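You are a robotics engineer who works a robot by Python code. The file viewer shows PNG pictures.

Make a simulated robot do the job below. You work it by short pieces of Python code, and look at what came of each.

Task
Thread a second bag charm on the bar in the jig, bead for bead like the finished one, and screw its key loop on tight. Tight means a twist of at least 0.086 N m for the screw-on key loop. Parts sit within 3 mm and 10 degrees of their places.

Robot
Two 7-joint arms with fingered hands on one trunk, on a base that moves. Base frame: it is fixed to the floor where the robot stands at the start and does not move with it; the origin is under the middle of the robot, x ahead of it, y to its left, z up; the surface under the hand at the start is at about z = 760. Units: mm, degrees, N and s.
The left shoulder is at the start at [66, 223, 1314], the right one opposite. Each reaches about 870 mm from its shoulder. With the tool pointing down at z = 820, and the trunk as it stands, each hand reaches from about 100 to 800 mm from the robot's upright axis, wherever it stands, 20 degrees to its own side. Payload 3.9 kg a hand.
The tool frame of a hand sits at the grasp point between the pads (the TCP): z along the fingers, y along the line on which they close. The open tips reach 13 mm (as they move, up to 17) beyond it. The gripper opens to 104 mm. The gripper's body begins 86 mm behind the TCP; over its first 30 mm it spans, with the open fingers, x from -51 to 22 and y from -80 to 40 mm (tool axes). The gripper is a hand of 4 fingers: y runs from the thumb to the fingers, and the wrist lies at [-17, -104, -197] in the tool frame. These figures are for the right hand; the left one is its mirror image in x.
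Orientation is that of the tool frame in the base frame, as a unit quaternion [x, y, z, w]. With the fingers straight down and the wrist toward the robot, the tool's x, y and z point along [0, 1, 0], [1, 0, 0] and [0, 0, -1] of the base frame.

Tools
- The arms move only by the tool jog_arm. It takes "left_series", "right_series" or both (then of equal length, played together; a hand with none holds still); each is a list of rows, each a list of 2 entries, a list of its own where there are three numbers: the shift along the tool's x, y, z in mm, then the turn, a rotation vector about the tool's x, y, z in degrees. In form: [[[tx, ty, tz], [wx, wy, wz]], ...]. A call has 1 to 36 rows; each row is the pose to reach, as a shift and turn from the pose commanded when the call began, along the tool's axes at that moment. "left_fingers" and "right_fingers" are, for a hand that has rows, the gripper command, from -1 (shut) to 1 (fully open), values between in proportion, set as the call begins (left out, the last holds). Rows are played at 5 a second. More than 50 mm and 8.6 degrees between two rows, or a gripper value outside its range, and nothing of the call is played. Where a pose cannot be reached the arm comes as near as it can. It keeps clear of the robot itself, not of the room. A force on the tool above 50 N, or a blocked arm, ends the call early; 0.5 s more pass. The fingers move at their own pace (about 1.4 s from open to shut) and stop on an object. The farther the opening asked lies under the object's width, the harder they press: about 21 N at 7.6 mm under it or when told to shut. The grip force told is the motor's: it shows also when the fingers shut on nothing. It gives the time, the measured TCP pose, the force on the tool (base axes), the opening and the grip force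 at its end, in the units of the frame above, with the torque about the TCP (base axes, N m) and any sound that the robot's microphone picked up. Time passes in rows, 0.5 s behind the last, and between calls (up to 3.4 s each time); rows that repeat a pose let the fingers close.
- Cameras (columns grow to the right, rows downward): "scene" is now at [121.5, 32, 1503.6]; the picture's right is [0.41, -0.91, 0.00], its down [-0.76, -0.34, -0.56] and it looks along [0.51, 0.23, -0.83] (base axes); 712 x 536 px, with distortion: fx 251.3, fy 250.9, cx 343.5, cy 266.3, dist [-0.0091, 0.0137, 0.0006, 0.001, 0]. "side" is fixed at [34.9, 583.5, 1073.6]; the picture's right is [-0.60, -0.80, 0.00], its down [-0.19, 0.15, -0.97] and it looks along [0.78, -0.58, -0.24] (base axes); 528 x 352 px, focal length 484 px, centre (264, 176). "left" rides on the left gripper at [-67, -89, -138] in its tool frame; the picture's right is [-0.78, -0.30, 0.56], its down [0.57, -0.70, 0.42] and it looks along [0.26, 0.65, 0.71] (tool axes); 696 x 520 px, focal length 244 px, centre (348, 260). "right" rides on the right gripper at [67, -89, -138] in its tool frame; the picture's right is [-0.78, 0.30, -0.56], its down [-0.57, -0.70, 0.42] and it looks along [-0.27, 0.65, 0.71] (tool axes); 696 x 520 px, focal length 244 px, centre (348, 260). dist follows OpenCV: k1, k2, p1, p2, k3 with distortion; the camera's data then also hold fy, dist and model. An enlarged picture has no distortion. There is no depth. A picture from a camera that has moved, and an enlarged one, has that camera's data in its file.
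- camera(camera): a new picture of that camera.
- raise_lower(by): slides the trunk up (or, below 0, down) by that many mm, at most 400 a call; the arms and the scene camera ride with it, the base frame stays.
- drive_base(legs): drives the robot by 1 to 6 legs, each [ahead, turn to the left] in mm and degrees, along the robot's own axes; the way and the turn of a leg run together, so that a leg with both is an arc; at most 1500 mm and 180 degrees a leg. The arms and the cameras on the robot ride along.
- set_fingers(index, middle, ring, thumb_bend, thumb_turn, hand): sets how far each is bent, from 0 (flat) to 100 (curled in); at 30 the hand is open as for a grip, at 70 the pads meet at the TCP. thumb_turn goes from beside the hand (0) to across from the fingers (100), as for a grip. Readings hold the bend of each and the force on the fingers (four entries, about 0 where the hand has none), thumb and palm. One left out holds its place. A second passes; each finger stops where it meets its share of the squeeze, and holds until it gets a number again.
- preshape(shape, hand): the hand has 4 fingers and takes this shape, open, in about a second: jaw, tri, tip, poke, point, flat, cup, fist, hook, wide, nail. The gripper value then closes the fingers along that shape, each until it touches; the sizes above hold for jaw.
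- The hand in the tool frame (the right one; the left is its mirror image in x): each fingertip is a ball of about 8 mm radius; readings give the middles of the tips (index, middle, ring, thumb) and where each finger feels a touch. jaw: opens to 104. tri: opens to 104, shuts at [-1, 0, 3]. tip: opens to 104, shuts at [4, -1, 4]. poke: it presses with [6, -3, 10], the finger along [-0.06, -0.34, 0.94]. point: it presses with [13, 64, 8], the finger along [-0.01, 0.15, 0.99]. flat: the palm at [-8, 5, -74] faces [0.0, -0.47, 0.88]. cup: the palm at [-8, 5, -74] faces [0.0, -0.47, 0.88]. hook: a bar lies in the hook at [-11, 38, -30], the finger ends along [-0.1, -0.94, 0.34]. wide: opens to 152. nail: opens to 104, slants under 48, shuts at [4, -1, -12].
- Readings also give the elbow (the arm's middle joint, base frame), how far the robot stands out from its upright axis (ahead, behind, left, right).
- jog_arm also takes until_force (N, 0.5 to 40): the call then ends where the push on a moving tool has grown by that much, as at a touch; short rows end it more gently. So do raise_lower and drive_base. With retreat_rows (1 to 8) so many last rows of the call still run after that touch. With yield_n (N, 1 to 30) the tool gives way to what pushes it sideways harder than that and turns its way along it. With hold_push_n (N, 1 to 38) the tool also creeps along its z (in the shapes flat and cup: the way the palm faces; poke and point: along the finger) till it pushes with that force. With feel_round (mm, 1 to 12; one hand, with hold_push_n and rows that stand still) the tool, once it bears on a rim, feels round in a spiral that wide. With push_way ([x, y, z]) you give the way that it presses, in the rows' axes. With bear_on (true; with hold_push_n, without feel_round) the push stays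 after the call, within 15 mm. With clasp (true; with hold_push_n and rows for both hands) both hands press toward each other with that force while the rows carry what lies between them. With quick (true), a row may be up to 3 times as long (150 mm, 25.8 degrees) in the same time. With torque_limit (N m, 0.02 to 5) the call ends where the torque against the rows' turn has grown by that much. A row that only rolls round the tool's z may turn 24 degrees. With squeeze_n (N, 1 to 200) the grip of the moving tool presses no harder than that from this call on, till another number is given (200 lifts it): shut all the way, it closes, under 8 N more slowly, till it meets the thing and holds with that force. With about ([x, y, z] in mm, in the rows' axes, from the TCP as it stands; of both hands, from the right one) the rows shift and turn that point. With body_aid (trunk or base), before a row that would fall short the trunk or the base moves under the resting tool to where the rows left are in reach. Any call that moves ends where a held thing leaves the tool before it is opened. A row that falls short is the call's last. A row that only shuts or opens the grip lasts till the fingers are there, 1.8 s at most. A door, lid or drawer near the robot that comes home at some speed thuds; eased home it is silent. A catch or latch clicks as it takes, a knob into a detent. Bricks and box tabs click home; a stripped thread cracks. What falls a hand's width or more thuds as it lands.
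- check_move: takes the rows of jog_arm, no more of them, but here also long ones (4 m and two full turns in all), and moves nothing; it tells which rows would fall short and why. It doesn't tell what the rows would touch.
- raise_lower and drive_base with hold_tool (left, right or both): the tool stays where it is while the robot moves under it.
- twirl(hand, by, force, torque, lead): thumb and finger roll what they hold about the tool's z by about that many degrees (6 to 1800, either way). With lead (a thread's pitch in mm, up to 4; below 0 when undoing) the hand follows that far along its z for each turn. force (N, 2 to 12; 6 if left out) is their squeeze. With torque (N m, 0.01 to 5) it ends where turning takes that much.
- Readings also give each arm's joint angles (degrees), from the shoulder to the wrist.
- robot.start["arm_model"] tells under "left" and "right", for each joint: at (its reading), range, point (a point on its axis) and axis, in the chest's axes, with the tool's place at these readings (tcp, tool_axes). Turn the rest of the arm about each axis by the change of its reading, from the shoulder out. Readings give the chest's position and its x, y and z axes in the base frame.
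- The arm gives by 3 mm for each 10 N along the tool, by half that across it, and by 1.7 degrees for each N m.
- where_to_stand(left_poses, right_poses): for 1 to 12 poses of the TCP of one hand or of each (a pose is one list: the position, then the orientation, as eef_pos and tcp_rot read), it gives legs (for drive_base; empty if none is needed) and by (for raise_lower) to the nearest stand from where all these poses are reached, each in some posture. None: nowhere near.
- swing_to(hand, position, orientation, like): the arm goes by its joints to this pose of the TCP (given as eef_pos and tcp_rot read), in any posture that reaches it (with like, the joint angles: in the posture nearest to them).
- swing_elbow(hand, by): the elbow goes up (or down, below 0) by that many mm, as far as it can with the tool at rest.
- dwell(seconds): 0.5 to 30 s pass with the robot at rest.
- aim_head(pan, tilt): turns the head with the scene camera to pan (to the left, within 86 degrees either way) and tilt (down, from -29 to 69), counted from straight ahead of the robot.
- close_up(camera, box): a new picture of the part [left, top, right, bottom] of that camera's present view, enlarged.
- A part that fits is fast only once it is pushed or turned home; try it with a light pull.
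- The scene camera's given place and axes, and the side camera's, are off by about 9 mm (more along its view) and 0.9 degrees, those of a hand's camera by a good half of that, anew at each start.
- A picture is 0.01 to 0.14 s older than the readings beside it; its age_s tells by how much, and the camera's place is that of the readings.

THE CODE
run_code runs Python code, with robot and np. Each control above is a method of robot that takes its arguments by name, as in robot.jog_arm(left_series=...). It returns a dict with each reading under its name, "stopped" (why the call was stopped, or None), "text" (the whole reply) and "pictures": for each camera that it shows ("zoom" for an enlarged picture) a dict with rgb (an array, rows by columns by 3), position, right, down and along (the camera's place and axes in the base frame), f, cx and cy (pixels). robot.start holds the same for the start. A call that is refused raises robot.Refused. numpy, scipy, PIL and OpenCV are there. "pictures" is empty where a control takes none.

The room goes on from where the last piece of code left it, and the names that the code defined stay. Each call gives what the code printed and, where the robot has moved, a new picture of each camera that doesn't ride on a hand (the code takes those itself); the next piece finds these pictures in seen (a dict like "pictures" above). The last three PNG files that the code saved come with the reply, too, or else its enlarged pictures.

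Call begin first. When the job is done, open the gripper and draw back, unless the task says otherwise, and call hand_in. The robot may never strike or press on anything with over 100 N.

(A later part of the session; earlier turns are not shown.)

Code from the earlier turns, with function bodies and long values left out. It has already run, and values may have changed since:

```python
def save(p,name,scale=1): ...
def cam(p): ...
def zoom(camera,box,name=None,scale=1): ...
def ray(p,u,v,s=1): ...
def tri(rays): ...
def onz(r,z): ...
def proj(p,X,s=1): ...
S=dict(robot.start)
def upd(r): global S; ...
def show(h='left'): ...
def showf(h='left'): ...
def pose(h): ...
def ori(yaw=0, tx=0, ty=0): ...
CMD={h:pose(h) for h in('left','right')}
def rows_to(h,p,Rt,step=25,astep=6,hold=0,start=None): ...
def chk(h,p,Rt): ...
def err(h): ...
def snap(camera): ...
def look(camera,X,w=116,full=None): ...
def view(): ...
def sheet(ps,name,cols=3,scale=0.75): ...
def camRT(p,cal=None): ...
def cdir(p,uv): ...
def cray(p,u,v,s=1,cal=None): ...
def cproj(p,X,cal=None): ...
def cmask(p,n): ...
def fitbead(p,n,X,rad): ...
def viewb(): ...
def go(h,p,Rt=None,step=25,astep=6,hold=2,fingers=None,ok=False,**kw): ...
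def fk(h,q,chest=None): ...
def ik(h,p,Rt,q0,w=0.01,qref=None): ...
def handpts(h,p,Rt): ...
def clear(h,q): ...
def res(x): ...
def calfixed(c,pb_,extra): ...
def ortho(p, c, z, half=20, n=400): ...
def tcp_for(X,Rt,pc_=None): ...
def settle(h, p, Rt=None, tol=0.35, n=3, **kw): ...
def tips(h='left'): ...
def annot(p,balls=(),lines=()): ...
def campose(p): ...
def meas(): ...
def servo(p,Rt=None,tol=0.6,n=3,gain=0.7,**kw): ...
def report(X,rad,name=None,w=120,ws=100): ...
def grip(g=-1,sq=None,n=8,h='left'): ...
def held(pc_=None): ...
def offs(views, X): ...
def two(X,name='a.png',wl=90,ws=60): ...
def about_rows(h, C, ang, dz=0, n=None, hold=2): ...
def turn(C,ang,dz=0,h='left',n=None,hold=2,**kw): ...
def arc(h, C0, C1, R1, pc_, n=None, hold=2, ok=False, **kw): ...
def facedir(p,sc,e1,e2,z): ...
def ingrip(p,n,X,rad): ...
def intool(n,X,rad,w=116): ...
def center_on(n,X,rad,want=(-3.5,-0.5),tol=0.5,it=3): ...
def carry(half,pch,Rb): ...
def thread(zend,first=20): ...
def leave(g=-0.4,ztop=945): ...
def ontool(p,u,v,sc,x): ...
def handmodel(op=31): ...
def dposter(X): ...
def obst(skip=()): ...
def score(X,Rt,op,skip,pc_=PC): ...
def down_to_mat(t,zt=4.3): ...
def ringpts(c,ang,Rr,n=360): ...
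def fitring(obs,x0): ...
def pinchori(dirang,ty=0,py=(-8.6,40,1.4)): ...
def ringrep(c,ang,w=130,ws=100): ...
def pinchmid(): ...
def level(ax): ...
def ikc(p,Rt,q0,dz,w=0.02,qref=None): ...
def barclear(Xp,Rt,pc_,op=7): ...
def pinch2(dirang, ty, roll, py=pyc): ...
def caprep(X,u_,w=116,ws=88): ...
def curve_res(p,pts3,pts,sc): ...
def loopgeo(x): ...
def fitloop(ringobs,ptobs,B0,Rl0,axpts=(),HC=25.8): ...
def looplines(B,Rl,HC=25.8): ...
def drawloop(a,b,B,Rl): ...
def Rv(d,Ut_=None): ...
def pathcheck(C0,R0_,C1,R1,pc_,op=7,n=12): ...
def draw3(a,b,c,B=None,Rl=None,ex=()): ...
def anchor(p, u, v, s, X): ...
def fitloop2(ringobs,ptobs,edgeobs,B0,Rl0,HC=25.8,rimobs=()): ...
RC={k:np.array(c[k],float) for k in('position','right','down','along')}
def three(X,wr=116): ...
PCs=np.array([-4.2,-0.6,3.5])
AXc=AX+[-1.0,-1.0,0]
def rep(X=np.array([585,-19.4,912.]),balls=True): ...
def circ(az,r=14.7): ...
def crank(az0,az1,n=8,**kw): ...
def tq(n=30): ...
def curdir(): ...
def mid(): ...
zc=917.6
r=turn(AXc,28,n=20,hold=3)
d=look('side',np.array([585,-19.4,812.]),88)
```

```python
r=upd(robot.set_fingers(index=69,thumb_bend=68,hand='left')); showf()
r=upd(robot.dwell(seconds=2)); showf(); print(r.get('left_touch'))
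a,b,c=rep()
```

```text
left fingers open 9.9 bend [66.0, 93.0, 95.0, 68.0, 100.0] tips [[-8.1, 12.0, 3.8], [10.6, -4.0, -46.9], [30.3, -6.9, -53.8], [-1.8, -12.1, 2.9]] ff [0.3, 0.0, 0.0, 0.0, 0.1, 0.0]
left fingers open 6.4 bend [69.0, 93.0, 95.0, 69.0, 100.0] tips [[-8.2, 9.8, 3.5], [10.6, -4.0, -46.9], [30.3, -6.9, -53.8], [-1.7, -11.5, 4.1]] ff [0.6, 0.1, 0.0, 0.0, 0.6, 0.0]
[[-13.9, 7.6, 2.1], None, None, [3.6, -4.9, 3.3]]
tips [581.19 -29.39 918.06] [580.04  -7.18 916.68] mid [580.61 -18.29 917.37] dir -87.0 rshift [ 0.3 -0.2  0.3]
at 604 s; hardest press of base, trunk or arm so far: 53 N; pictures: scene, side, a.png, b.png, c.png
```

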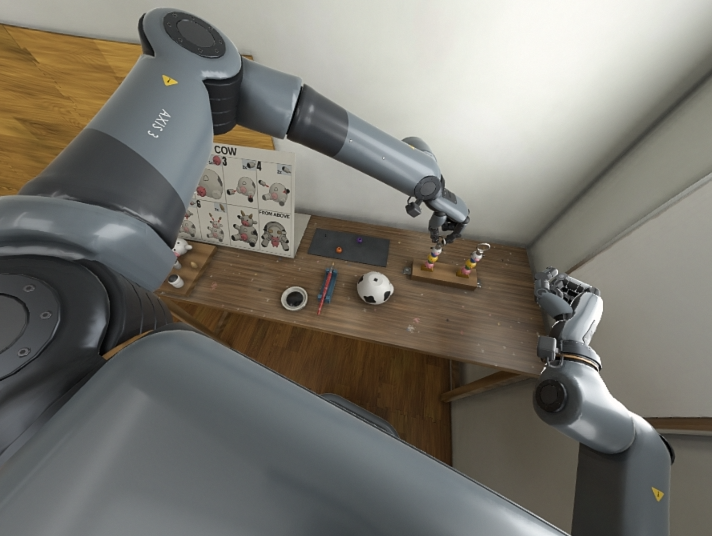

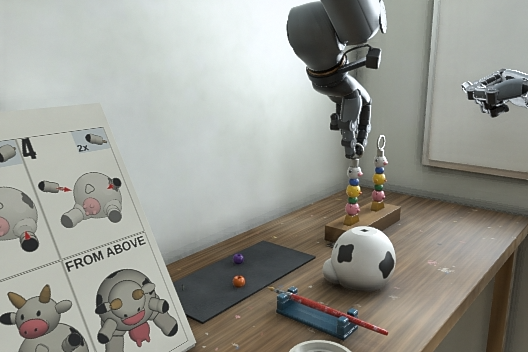

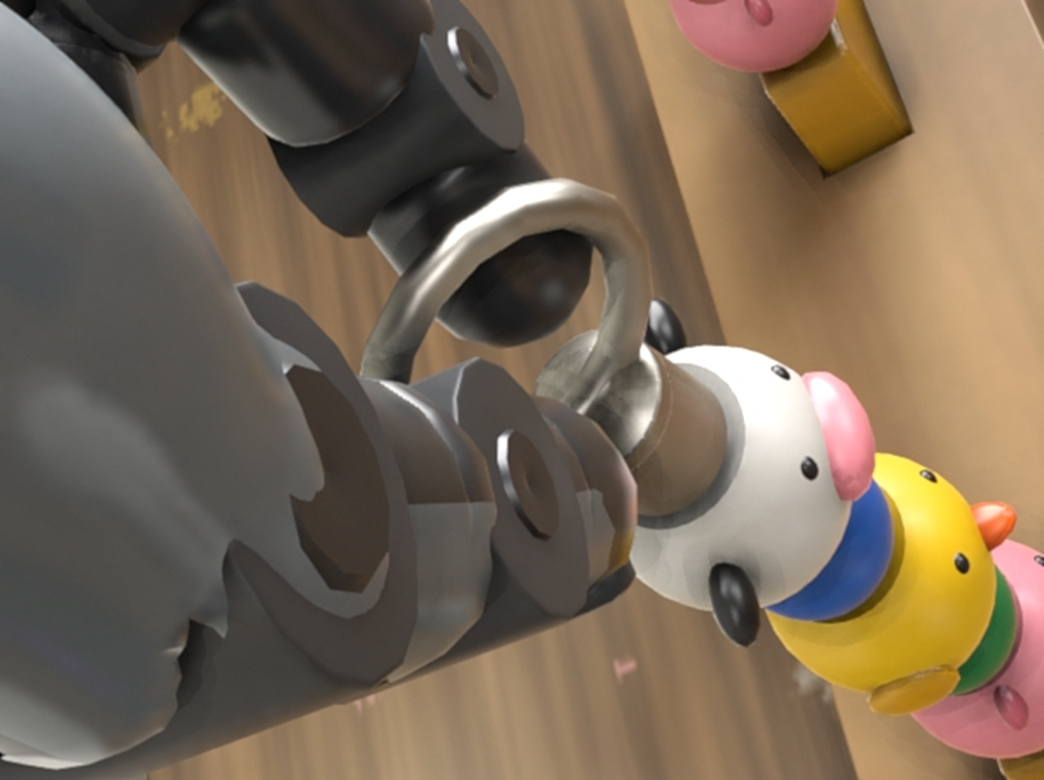

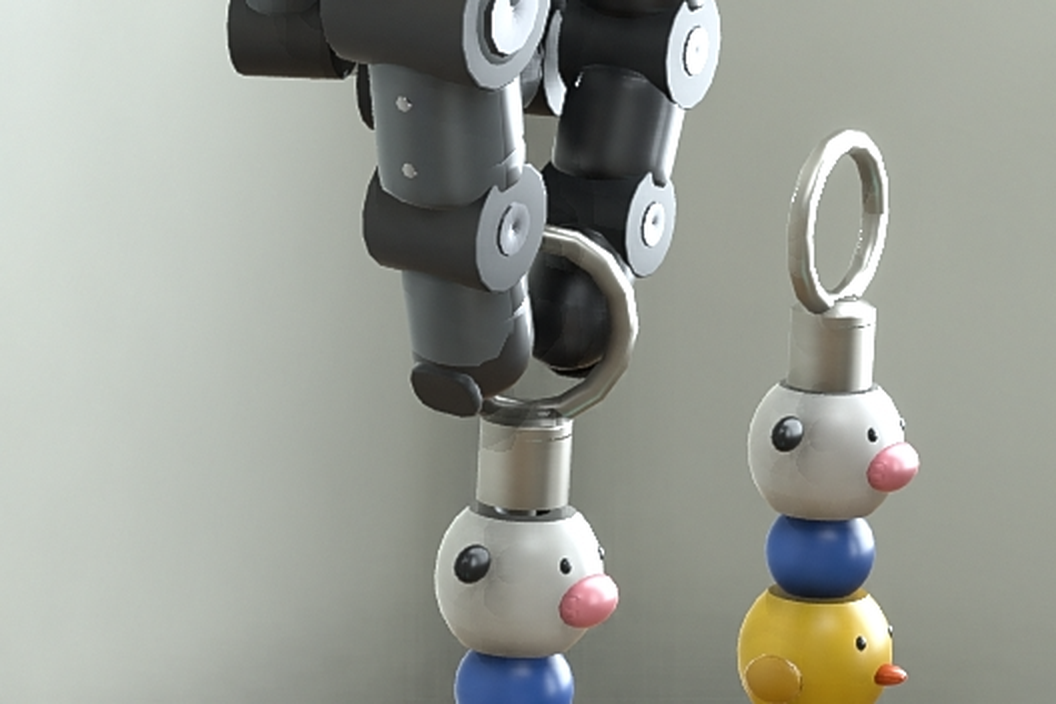

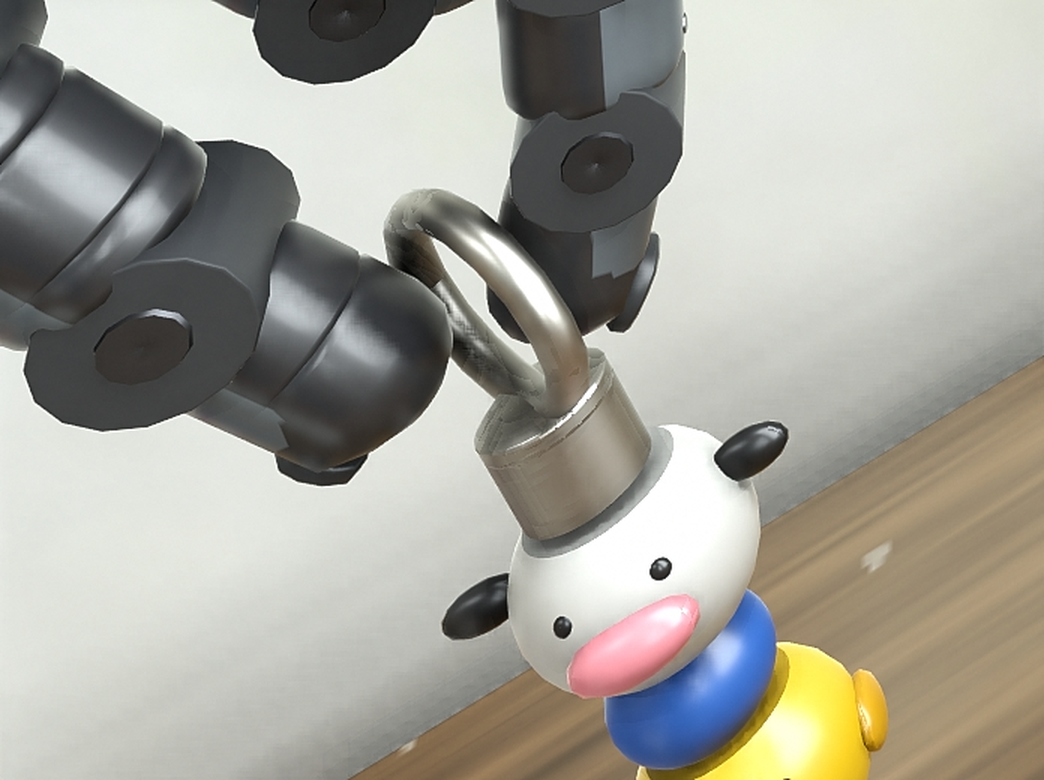

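```python
PCs=np.array([-4.8,-0.8,3.7]); AXc=np.array([584.2,-19.3,917.2]); print(mid())
go('left',tcp_for(AXc,CMD['left'][1],PCs),hold=1)
r=turn(AXc,-38,dz=-0.1,n=12,hold=2,torque_limit=0.04); show(); showf(); print(r.get('left_touch'),r.get('left_mean force'),S['left_joint angles'],S['stands out'])
print(curdir())
a,b,c=rep()
```

```text
[583.07 -20.03 917.  ]
!! stopped/short: stopped in row 2 (left hand): the held thing left the tool; the commanded pose is now the measured one [589.1 -17.8 919.8] [588.96 -18.27 920.89]
clock: 605.2
left_eef_pos: [589.1, -17.8, 919.8]
left_tcp_rot: [0.985, 0.173, 0.0, 0.018]
left_force: [0.1, -0.9, -0.1]
left_wrist_torque: [0.0, 0.0, 0.02]
left_opening: 7.1
left_gripper_force: 0.6
left_shape: fingers
left_bend: [69.0, 93.0, 95.0, 68.0, 100.0]
left_finger forces: [0.4, 0.0, 0.0, 0.0, 0.3, 0.0]
left_fingertips: [[-8.2, 9.2, 3.8], [10.6, -4.0, -46.9], [30.3, -6.9, -53.8], [-1.2, -11.5, 2.6]]
left_joint angles: [94.1, 46.2, -103.7, 96.7, 109.4, -23.8, -13.1]
left_elbow: [355.6, 323.4, 1275.0]
right_eef_pos: [499.0, -196.9, 990.3]
right_tcp_rot: [0.72, 0.423, 0.55, -0.034]
right_force: [-0.3, -0.1, -0.5]
right_wrist_torque: [0.02, 0.0, 0.01]
right_opening: 0.0
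right_gripper_force: 0.0
right_shape: fist
right_bend: [100.0, 100.0, 100.0, 85.0, 84.0]
right_finger forces: [0.0, 0.1, 0.1, 0.0, 0.1, 0.0]
right_fingertips: [[8.6, -5.6, -55.9], [-11.3, -6.4, -56.8], [-30.3, -10.3, -61.2], [20.0, 15.6, -18.3]]
right_joint angles: [-29.8, 12.6, 3.5, 131.0, -152.0, 16.2, -137.3]
right_elbow: [-56.8, -280.9, 954.1]
left joints allow a turn about the tool's z of: [80.0, 0.0]
trunk travel left (down, up): [-663.0, 277.0]
robot x, y, heading: [0.6, 1.0, 0.0]
stands out: [644.0, 235.0, 400.0, 345.0]
chest position: [-1.2, -0.7, 1209.1]
chest axes: [[1.0, 0.0023, -0.0001], [-0.0023, 1.0, 0.0], [0.0001, 0.0, 1.0]]
head pan, tilt: [24.1, 56.2]
hardest press of base, trunk or arm so far: 53 N
stops so far: 1
stopped in row 2 (left hand): the held thing left the tool; the commanded pose is now the measured one
Traceback (most recent call last):
  File "code122", line 2, in <module>
    go('left',tcp_for(AXc,CMD['left'][1],PCs),hold=1)
    ~~^^^^^^^^^^^^^^^^^^^^^^^^^^^^^^^^^^^^^^^^^^^^^^^
  File "code11", line 13, in go
    if not ok: print(r['text']); raise RuntimeError('stopped')
                                 ^^^^^^^^^^^^^^^^^^^^^^^^^^^^^
RuntimeError: stopped
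at 605 s; hardest press of base, trunk or arm so far: 53 N; pictures: scene, side
```

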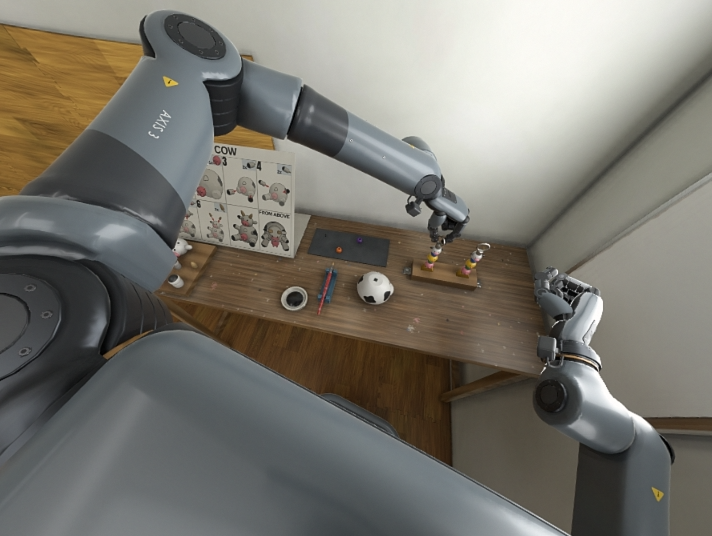

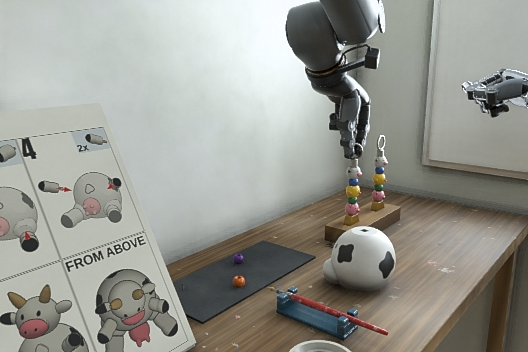

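```python
print(mid())
r=turn(mid(),-38,dz=0,n=12,hold=2,torque_limit=0.04); show(); showf(); print(r.get('left_touch'),r.get('left_mean force'),S['left_joint angles'],S['stands out'])
print(curdir())
a,b,c=rep()
```

```text
[584.34 -18.81 916.1 ]
left pos [588.1, -19.7, 921.4] q [0.987, -0.157, -0.005, 0.017] F [-1.1, 0.3, 0.2] T [-0.02, -0.04, 0.07] open 6.6 gf 1.5 stopped None
left fingers open 6.6 bend [70.0, 93.0, 95.0, 68.0, 100.0] tips [[-6.7, 8.2, 4.4], [10.6, -4.0, -46.9], [30.3, -6.9, -53.8], [-1.7, -13.3, 3.6]] ff [0.9, 0.0, 0.0, 0.0, 0.7, 0.0]
[[-11.6, 8.3, -5.6], None, None, [1.8, -5.5, 3.8]] [0.23, 0.25, 0.02] [81.0, 35.4, -80.0, 71.3, 127.0, -62.1, -68.8] [692.0, 235.0, 361.0, 345.0]
-120.2095790712366
tips [577.71 -24.82 917.29] [589.09  -5.9  917.25] mid [583.4  -15.36 917.27] dir -121.0 rshift [ 0.4 -0.2  0.2]
at 609 s; hardest press of base, trunk or arm so far: 53 N; pictures: scene, side, a.png, b.png, c.png
```

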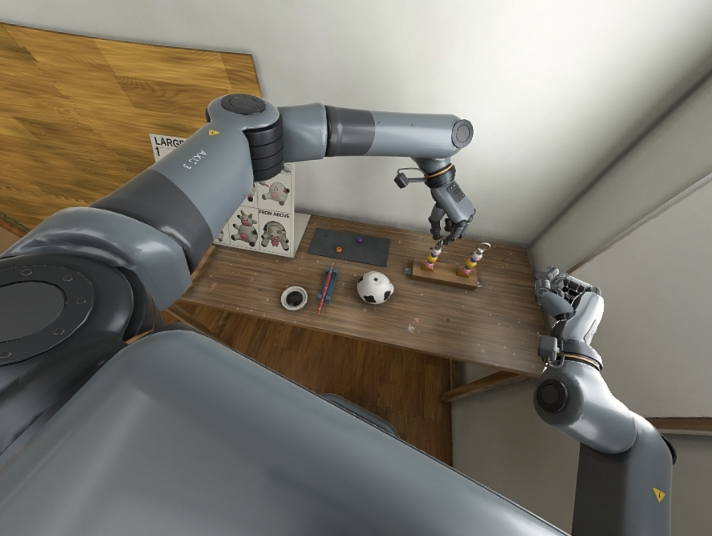

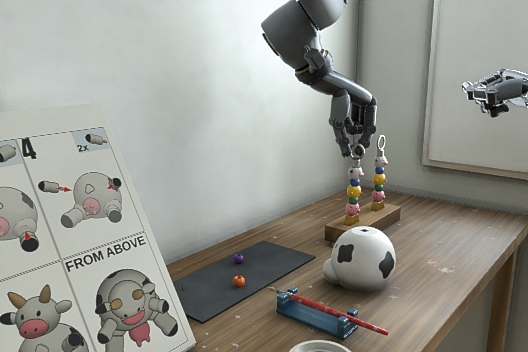

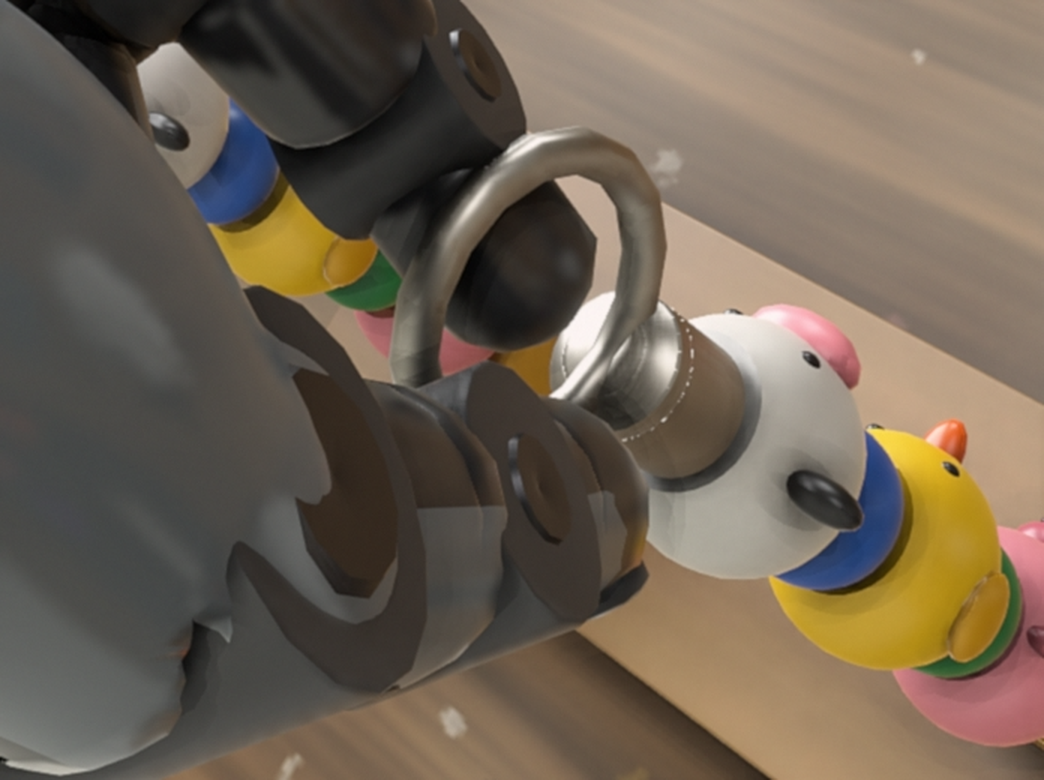

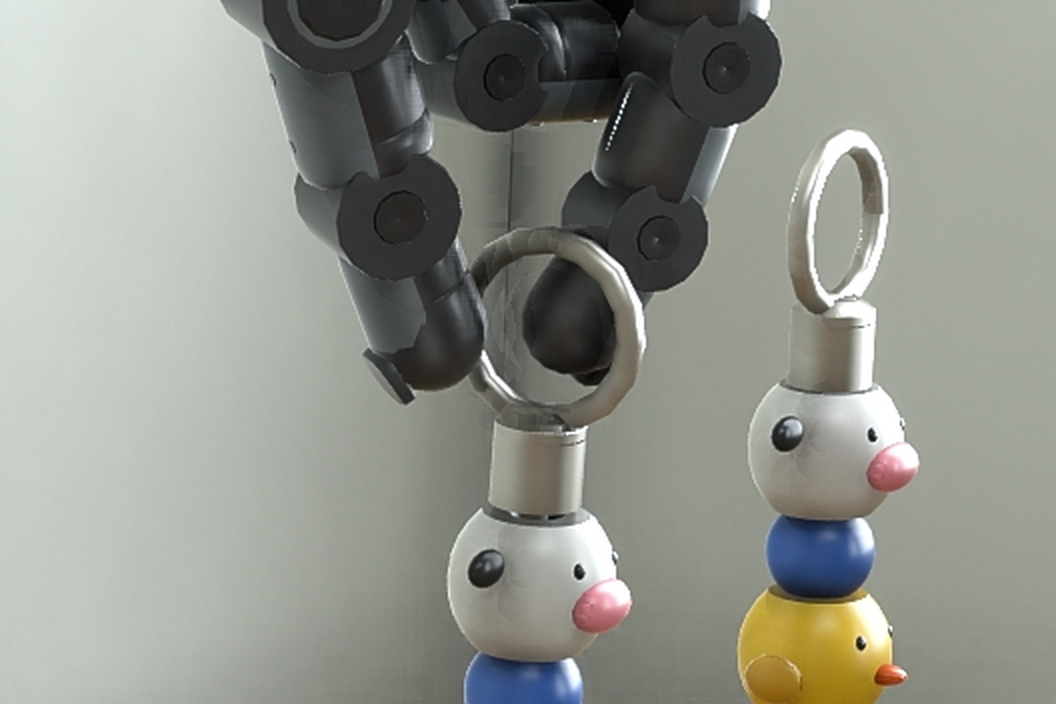

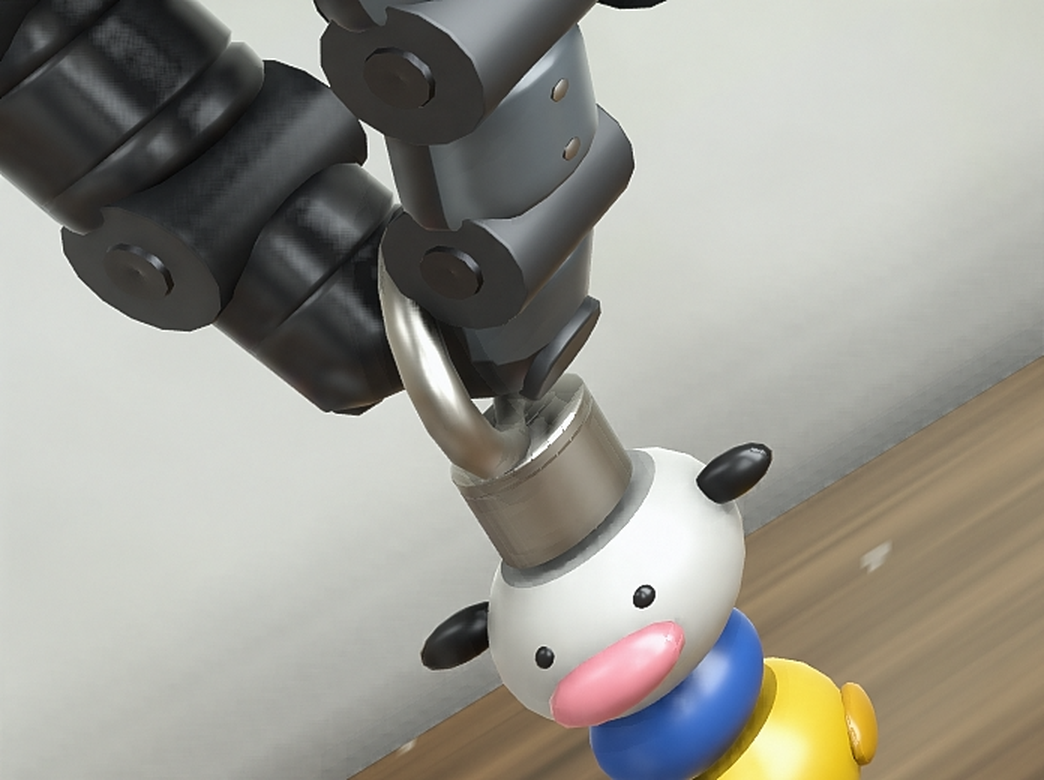

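```python
r=upd(robot.set_fingers(index=60,thumb_bend=60,hand='left')); r=upd(robot.dwell(seconds=1.5)); showf(); print(r.get('left_touch'))
r=turn(mid(),25,n=8,hold=1); showf()
go('left',CMD['left'][0]+[0,0,34],step=5,hold=0,until_force=2)
arc('left',None,np.array([584.2,-19.3,952]),pinchori(-30,0),PCs,n=14,hold=1); print(S['left_joint angles'],S['left_elbow'])
r=upd(robot.swing_elbow(hand='left',by=-120)); print(S['left_joint angles'],S['left_elbow'],S['left_eef_pos'],CMD['left'][0],r['stopped'])
a,b,c=rep()
```

```text
left fingers open 24.3 bend [64.0, 93.0, 95.0, 60.0, 100.0] tips [[-8.0, 15.6, 3.7], [10.6, -4.0, -46.9], [30.3, -6.9, -53.8], [0.2, -21.9, 2.6]] ff [0.0, 0.0, 0.0, 0.0, 0.1, 0.0]
None
left fingers open 29.0 bend [60.0, 93.0, 95.0, 60.0, 100.0] tips [[-9.0, 20.9, 4.1], [10.6, -4.0, -46.9], [30.3, -6.9, -53.8], [0.2, -21.9, 2.6]] ff [0.0, 0.0, 0.1, 0.0, 0.1, 0.1]
[95.3, 48.5, -106.0, 111.8, 45.7, -48.1, 89.9] [352.1, 334.9, 1283.9]
[68.9, 46.1, -77.8, 110.6, 39.6, -64.4, 72.1] [340.0, 352.3, 1172.7] [585.8, -14.6, 955.7] [586.32 -14.91 955.69] None
tips [602.38 -30.01 953.66] [564.45  -8.09 953.66] mid [583.41 -19.05 953.66] dir -30.0 rshift [ 0.2 -0.3  0. ]
at 621 s; hardest press of base, trunk or arm so far: 53 N; pictures: scene, side, a.png, b.png, c.png
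```

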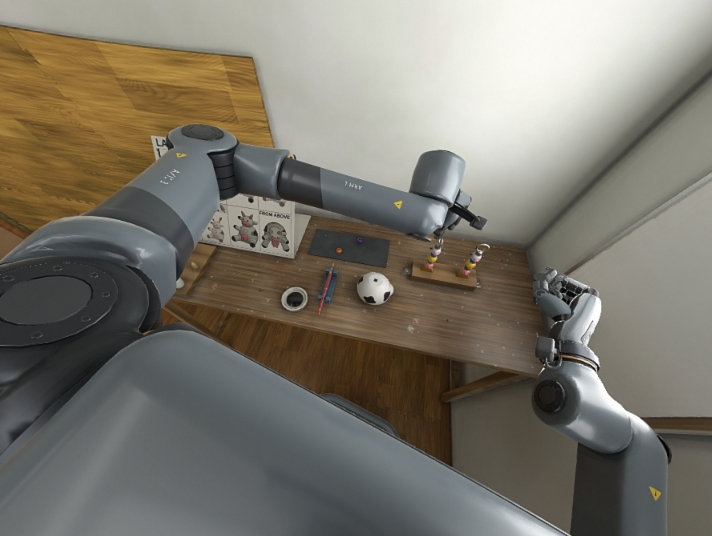

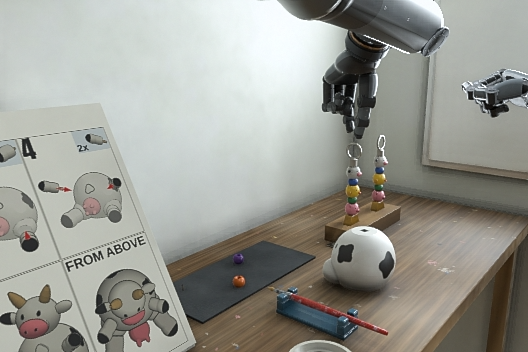

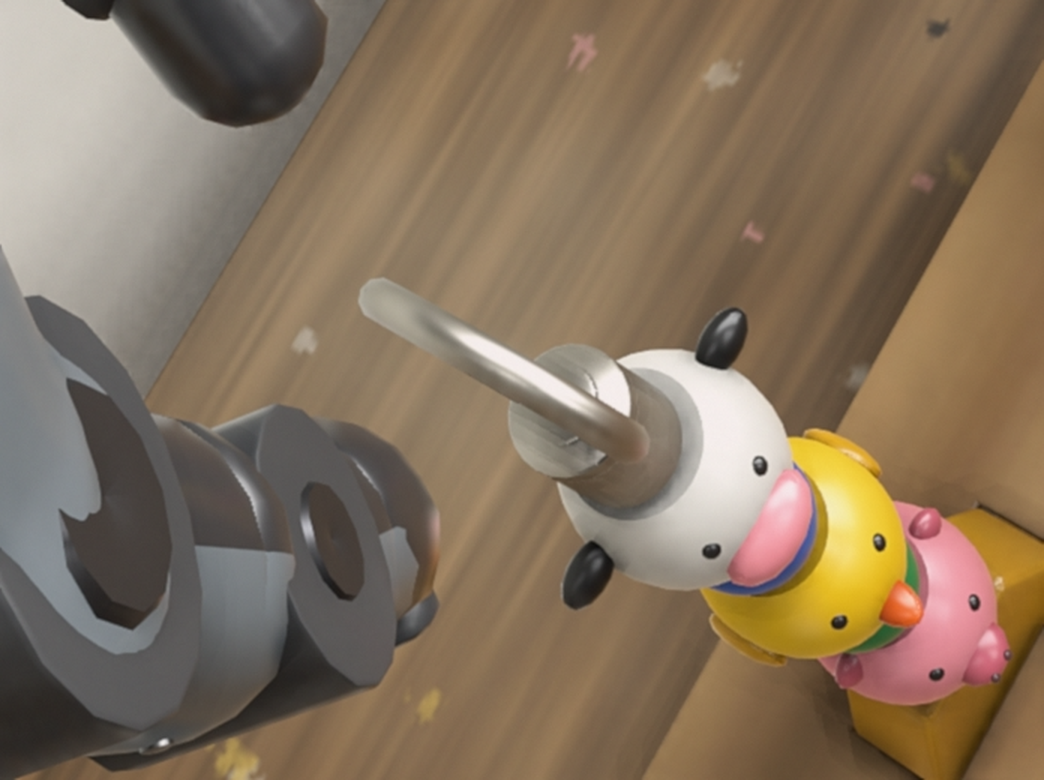

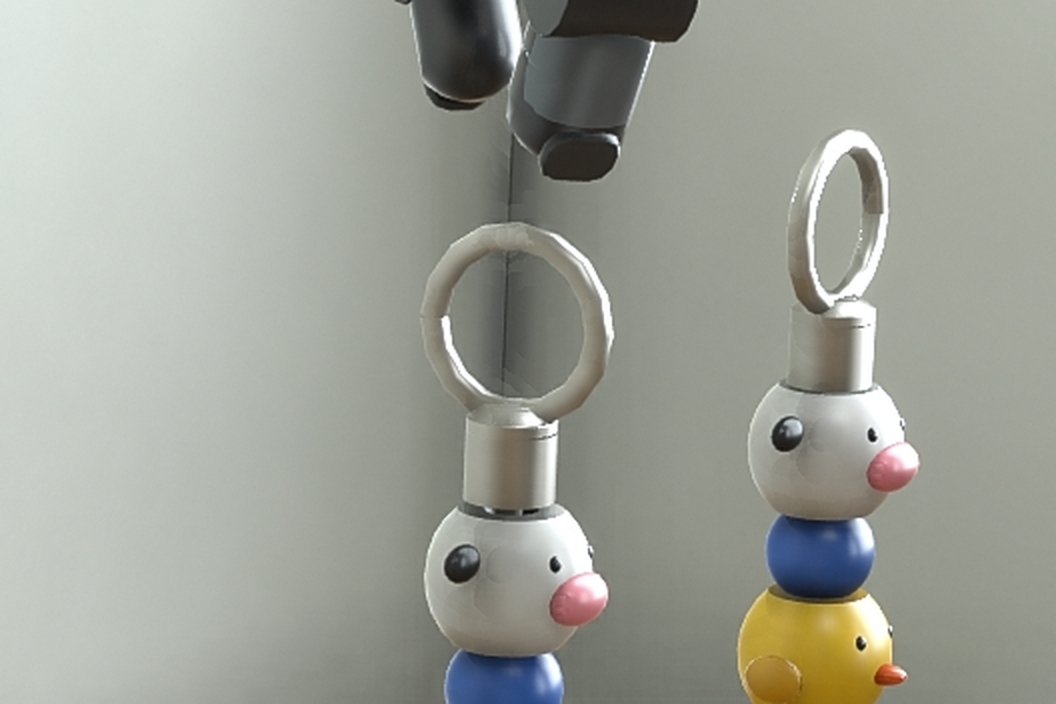

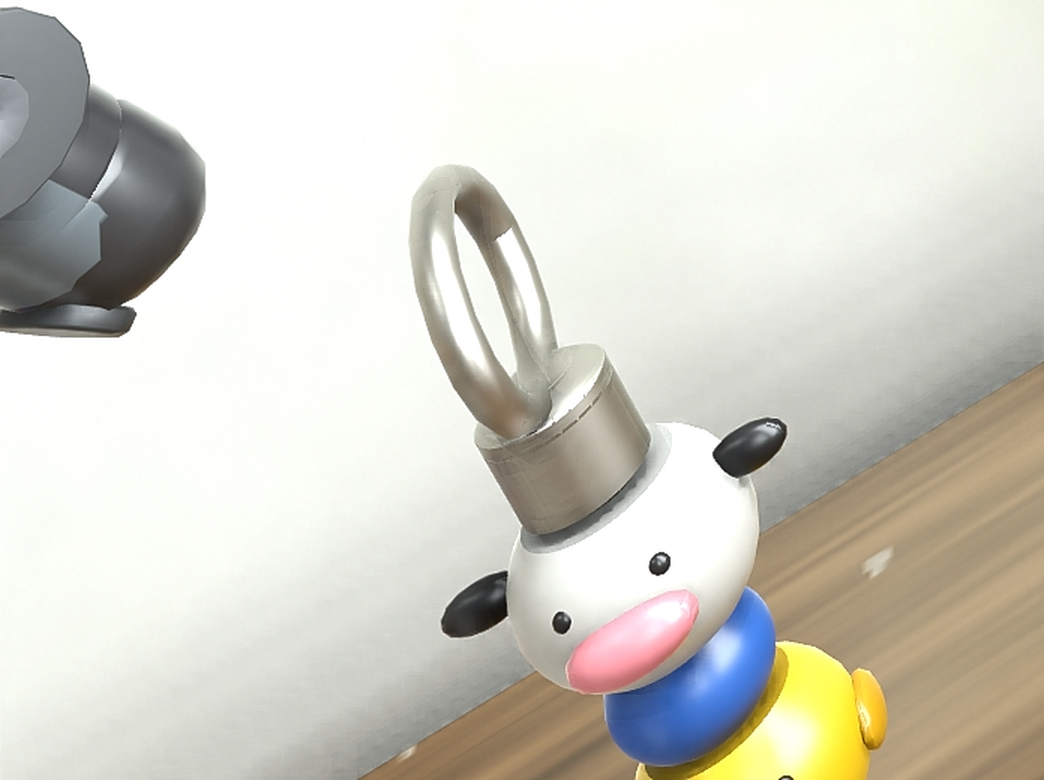

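```python
go('left',CMD['left'][0]+[0,0,20],step=10,hold=1)
r=upd(robot.preshape(shape='tri',hand='left')); showf()
for g in(-0.6,-0.8,-0.92):
    grip(g,5,9); showf()
a=look('left',mid(),116); save(a,'a.png',1.5); b=look('side',mid(),88); save(b,'b.png',2); c=look('right',mid(),116); save(c,'c.png',1.5)
```

```text
left tri open 94.0 bend [32.0, 34.0, 95.0, 36.0, 98.0] tips [[-12.8, 55.9, 4.3], [11.2, 54.9, 4.3], [30.3, -6.9, -53.8], [-0.1, -59.3, 1.2]] ff [0.1, 0.1, 0.0, 0.0, 0.1, 0.0]
left tri open 20.0 bend [62.0, 62.0, 95.0, 63.0, 100.0] tips [[-7.3, 18.2, 4.1], [11.3, 18.4, 3.9], [30.3, -6.9, -53.8], [0.7, -19.3, 3.6]] ff [0.0, 0.0, 0.0, 0.0, 0.0, 0.1]
left tri open 10.3 bend [66.0, 65.0, 95.0, 67.0, 100.0] tips [[-7.3, 13.1, 4.1], [10.3, 13.3, 4.2], [30.3, -6.9, -53.8], [-0.3, -13.8, 2.9]] ff [0.1, 0.1, 0.0, 0.0, 0.0, 0.0]
left tri open 2.9 bend [68.0, 68.0, 95.0, 69.0, 100.0] tips [[-8.1, 10.2, 4.4], [10.5, 10.4, 3.6], [30.3, -6.9, -53.8], [0.4, -9.6, 2.4]] ff [0.0, 0.1, 0.1, 0.1, 0.0, 0.0]
at 630 s; hardest press of base, trunk or arm so far: 53 N; pictures: scene, side, a.png, b.png, c.png
```

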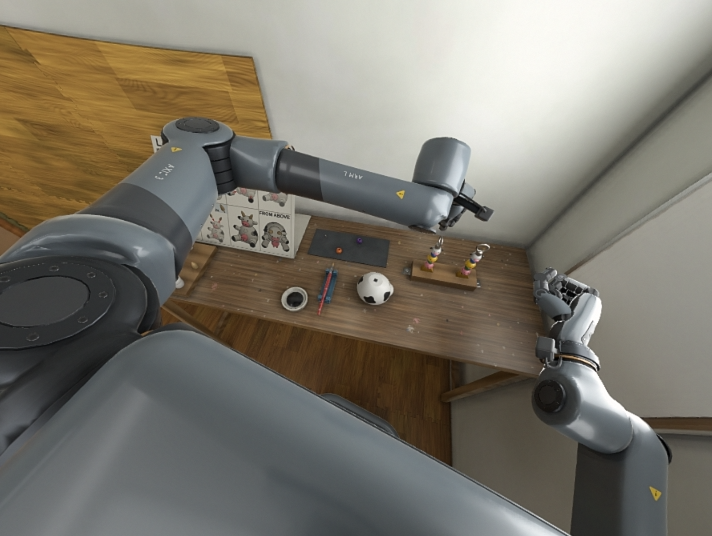

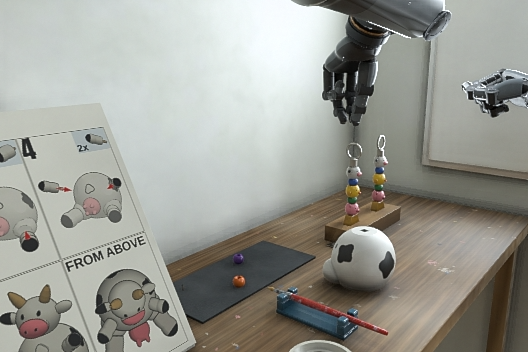

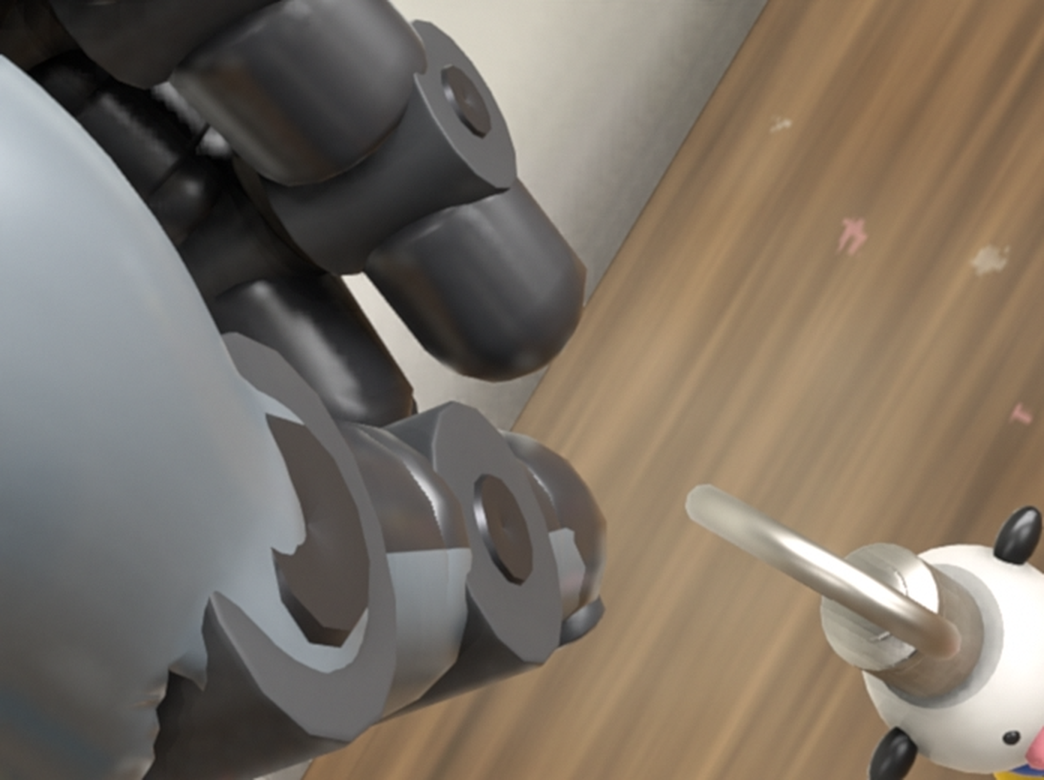

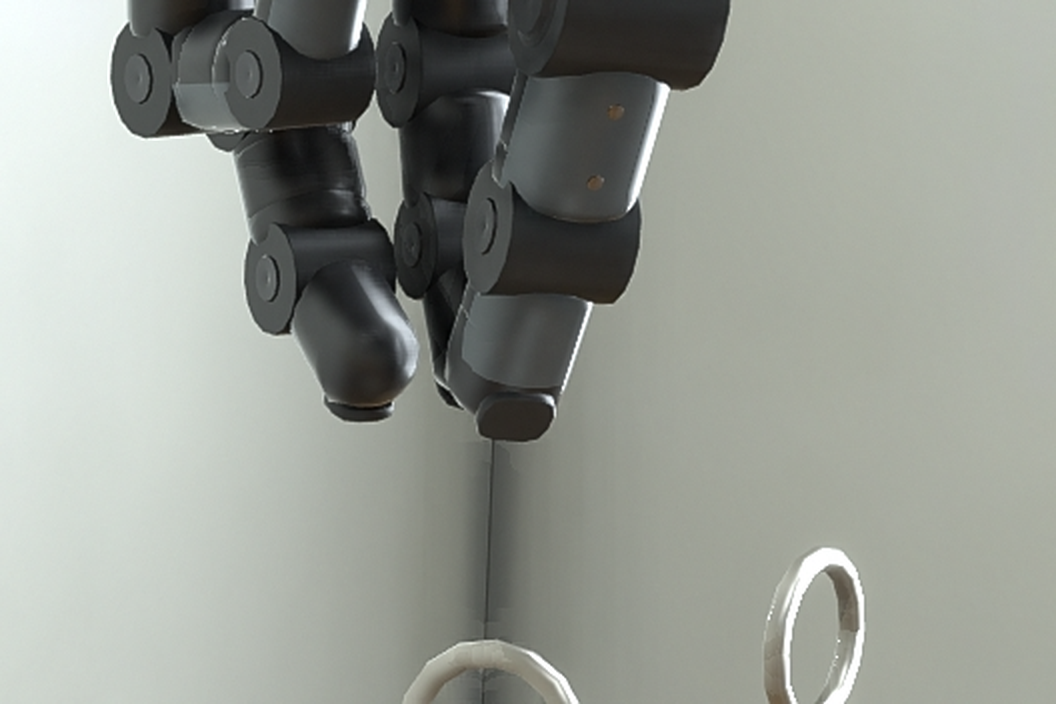

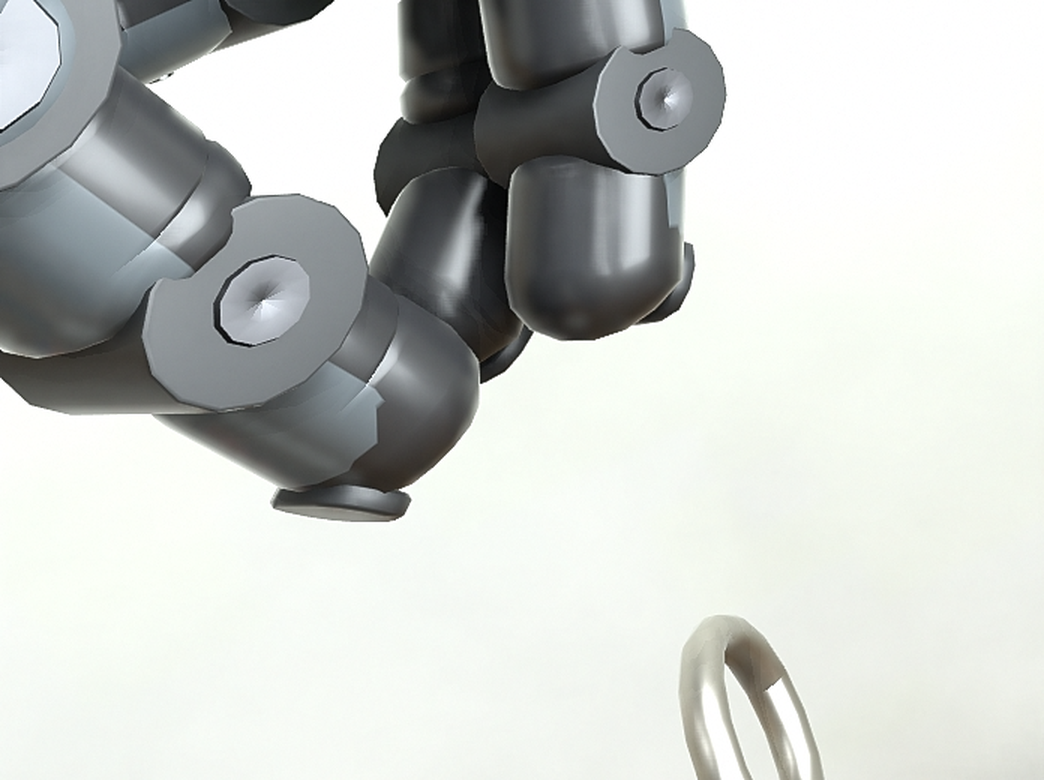

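```python
PT=np.array([1.0,0.8,4.1])
def midT(): return CMD['left'][0]+CMD['left'][1].apply(PT)
def curyaw():
    d=CMD['left'][1].apply([0,1,0]); return np.degrees(np.arctan2(d[1],d[0]))
def repT():
    a,b,c=three(np.array([585,-19.4,915.])); hp,hr=campose(a); T=hp+hr.apply(S['left_fingertips']); print('tips',T[0],T[1],T[3],'centre',hp+hr.apply(PT),'yaw',curyaw().round(1),'rshift',c['rawpos']-RC['position'])
    draw3(a,b,c); return a,b,c
grip(-0.65,5,6)
AXT=np.array([584.6,-19.4,928.0])
arc('left',None,AXT+[0,0,22],ori(-71),PT,n=10,hold=1)
arc('left',None,AXT,ori(-71),PT,n=8,hold=3,until_force=1.5); show(); showf(); print(S['left_joint angles'])
a,b,c=repT()
```

```text
left pos [583.9, -17.7, 933.4] q [0.986, 0.165, 0.001, -0.002] F [0.0, -0.1, -0.1] T [0.0, 0.01, -0.01] open 16.6 gf 0.1 stopped None
left tri open 16.6 bend [63.0, 63.0, 95.0, 63.0, 100.0] tips [[-7.5, 16.9, 4.2], [10.7, 17.4, 3.9], [30.3, -6.9, -53.8], [0.2, -17.1, 2.8]] ff [0.0, 0.0, 0.1, 0.1, 0.0, 0.0]
[72.6, 47.0, -75.9, 98.5, 87.2, -44.9, -7.5]
tips [580.77 -34.3  929.6 ] [598.15 -28.86 929.9 ] [577.01   0.35 931.16] centre [583.58 -16.31 929.78] yaw -71.0 rshift [ 0.3 -0.3  0.3]
at 637 s; hardest press of base, trunk or arm so far: 53 N; pictures: scene, side, a.png, b.png, c.png
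```

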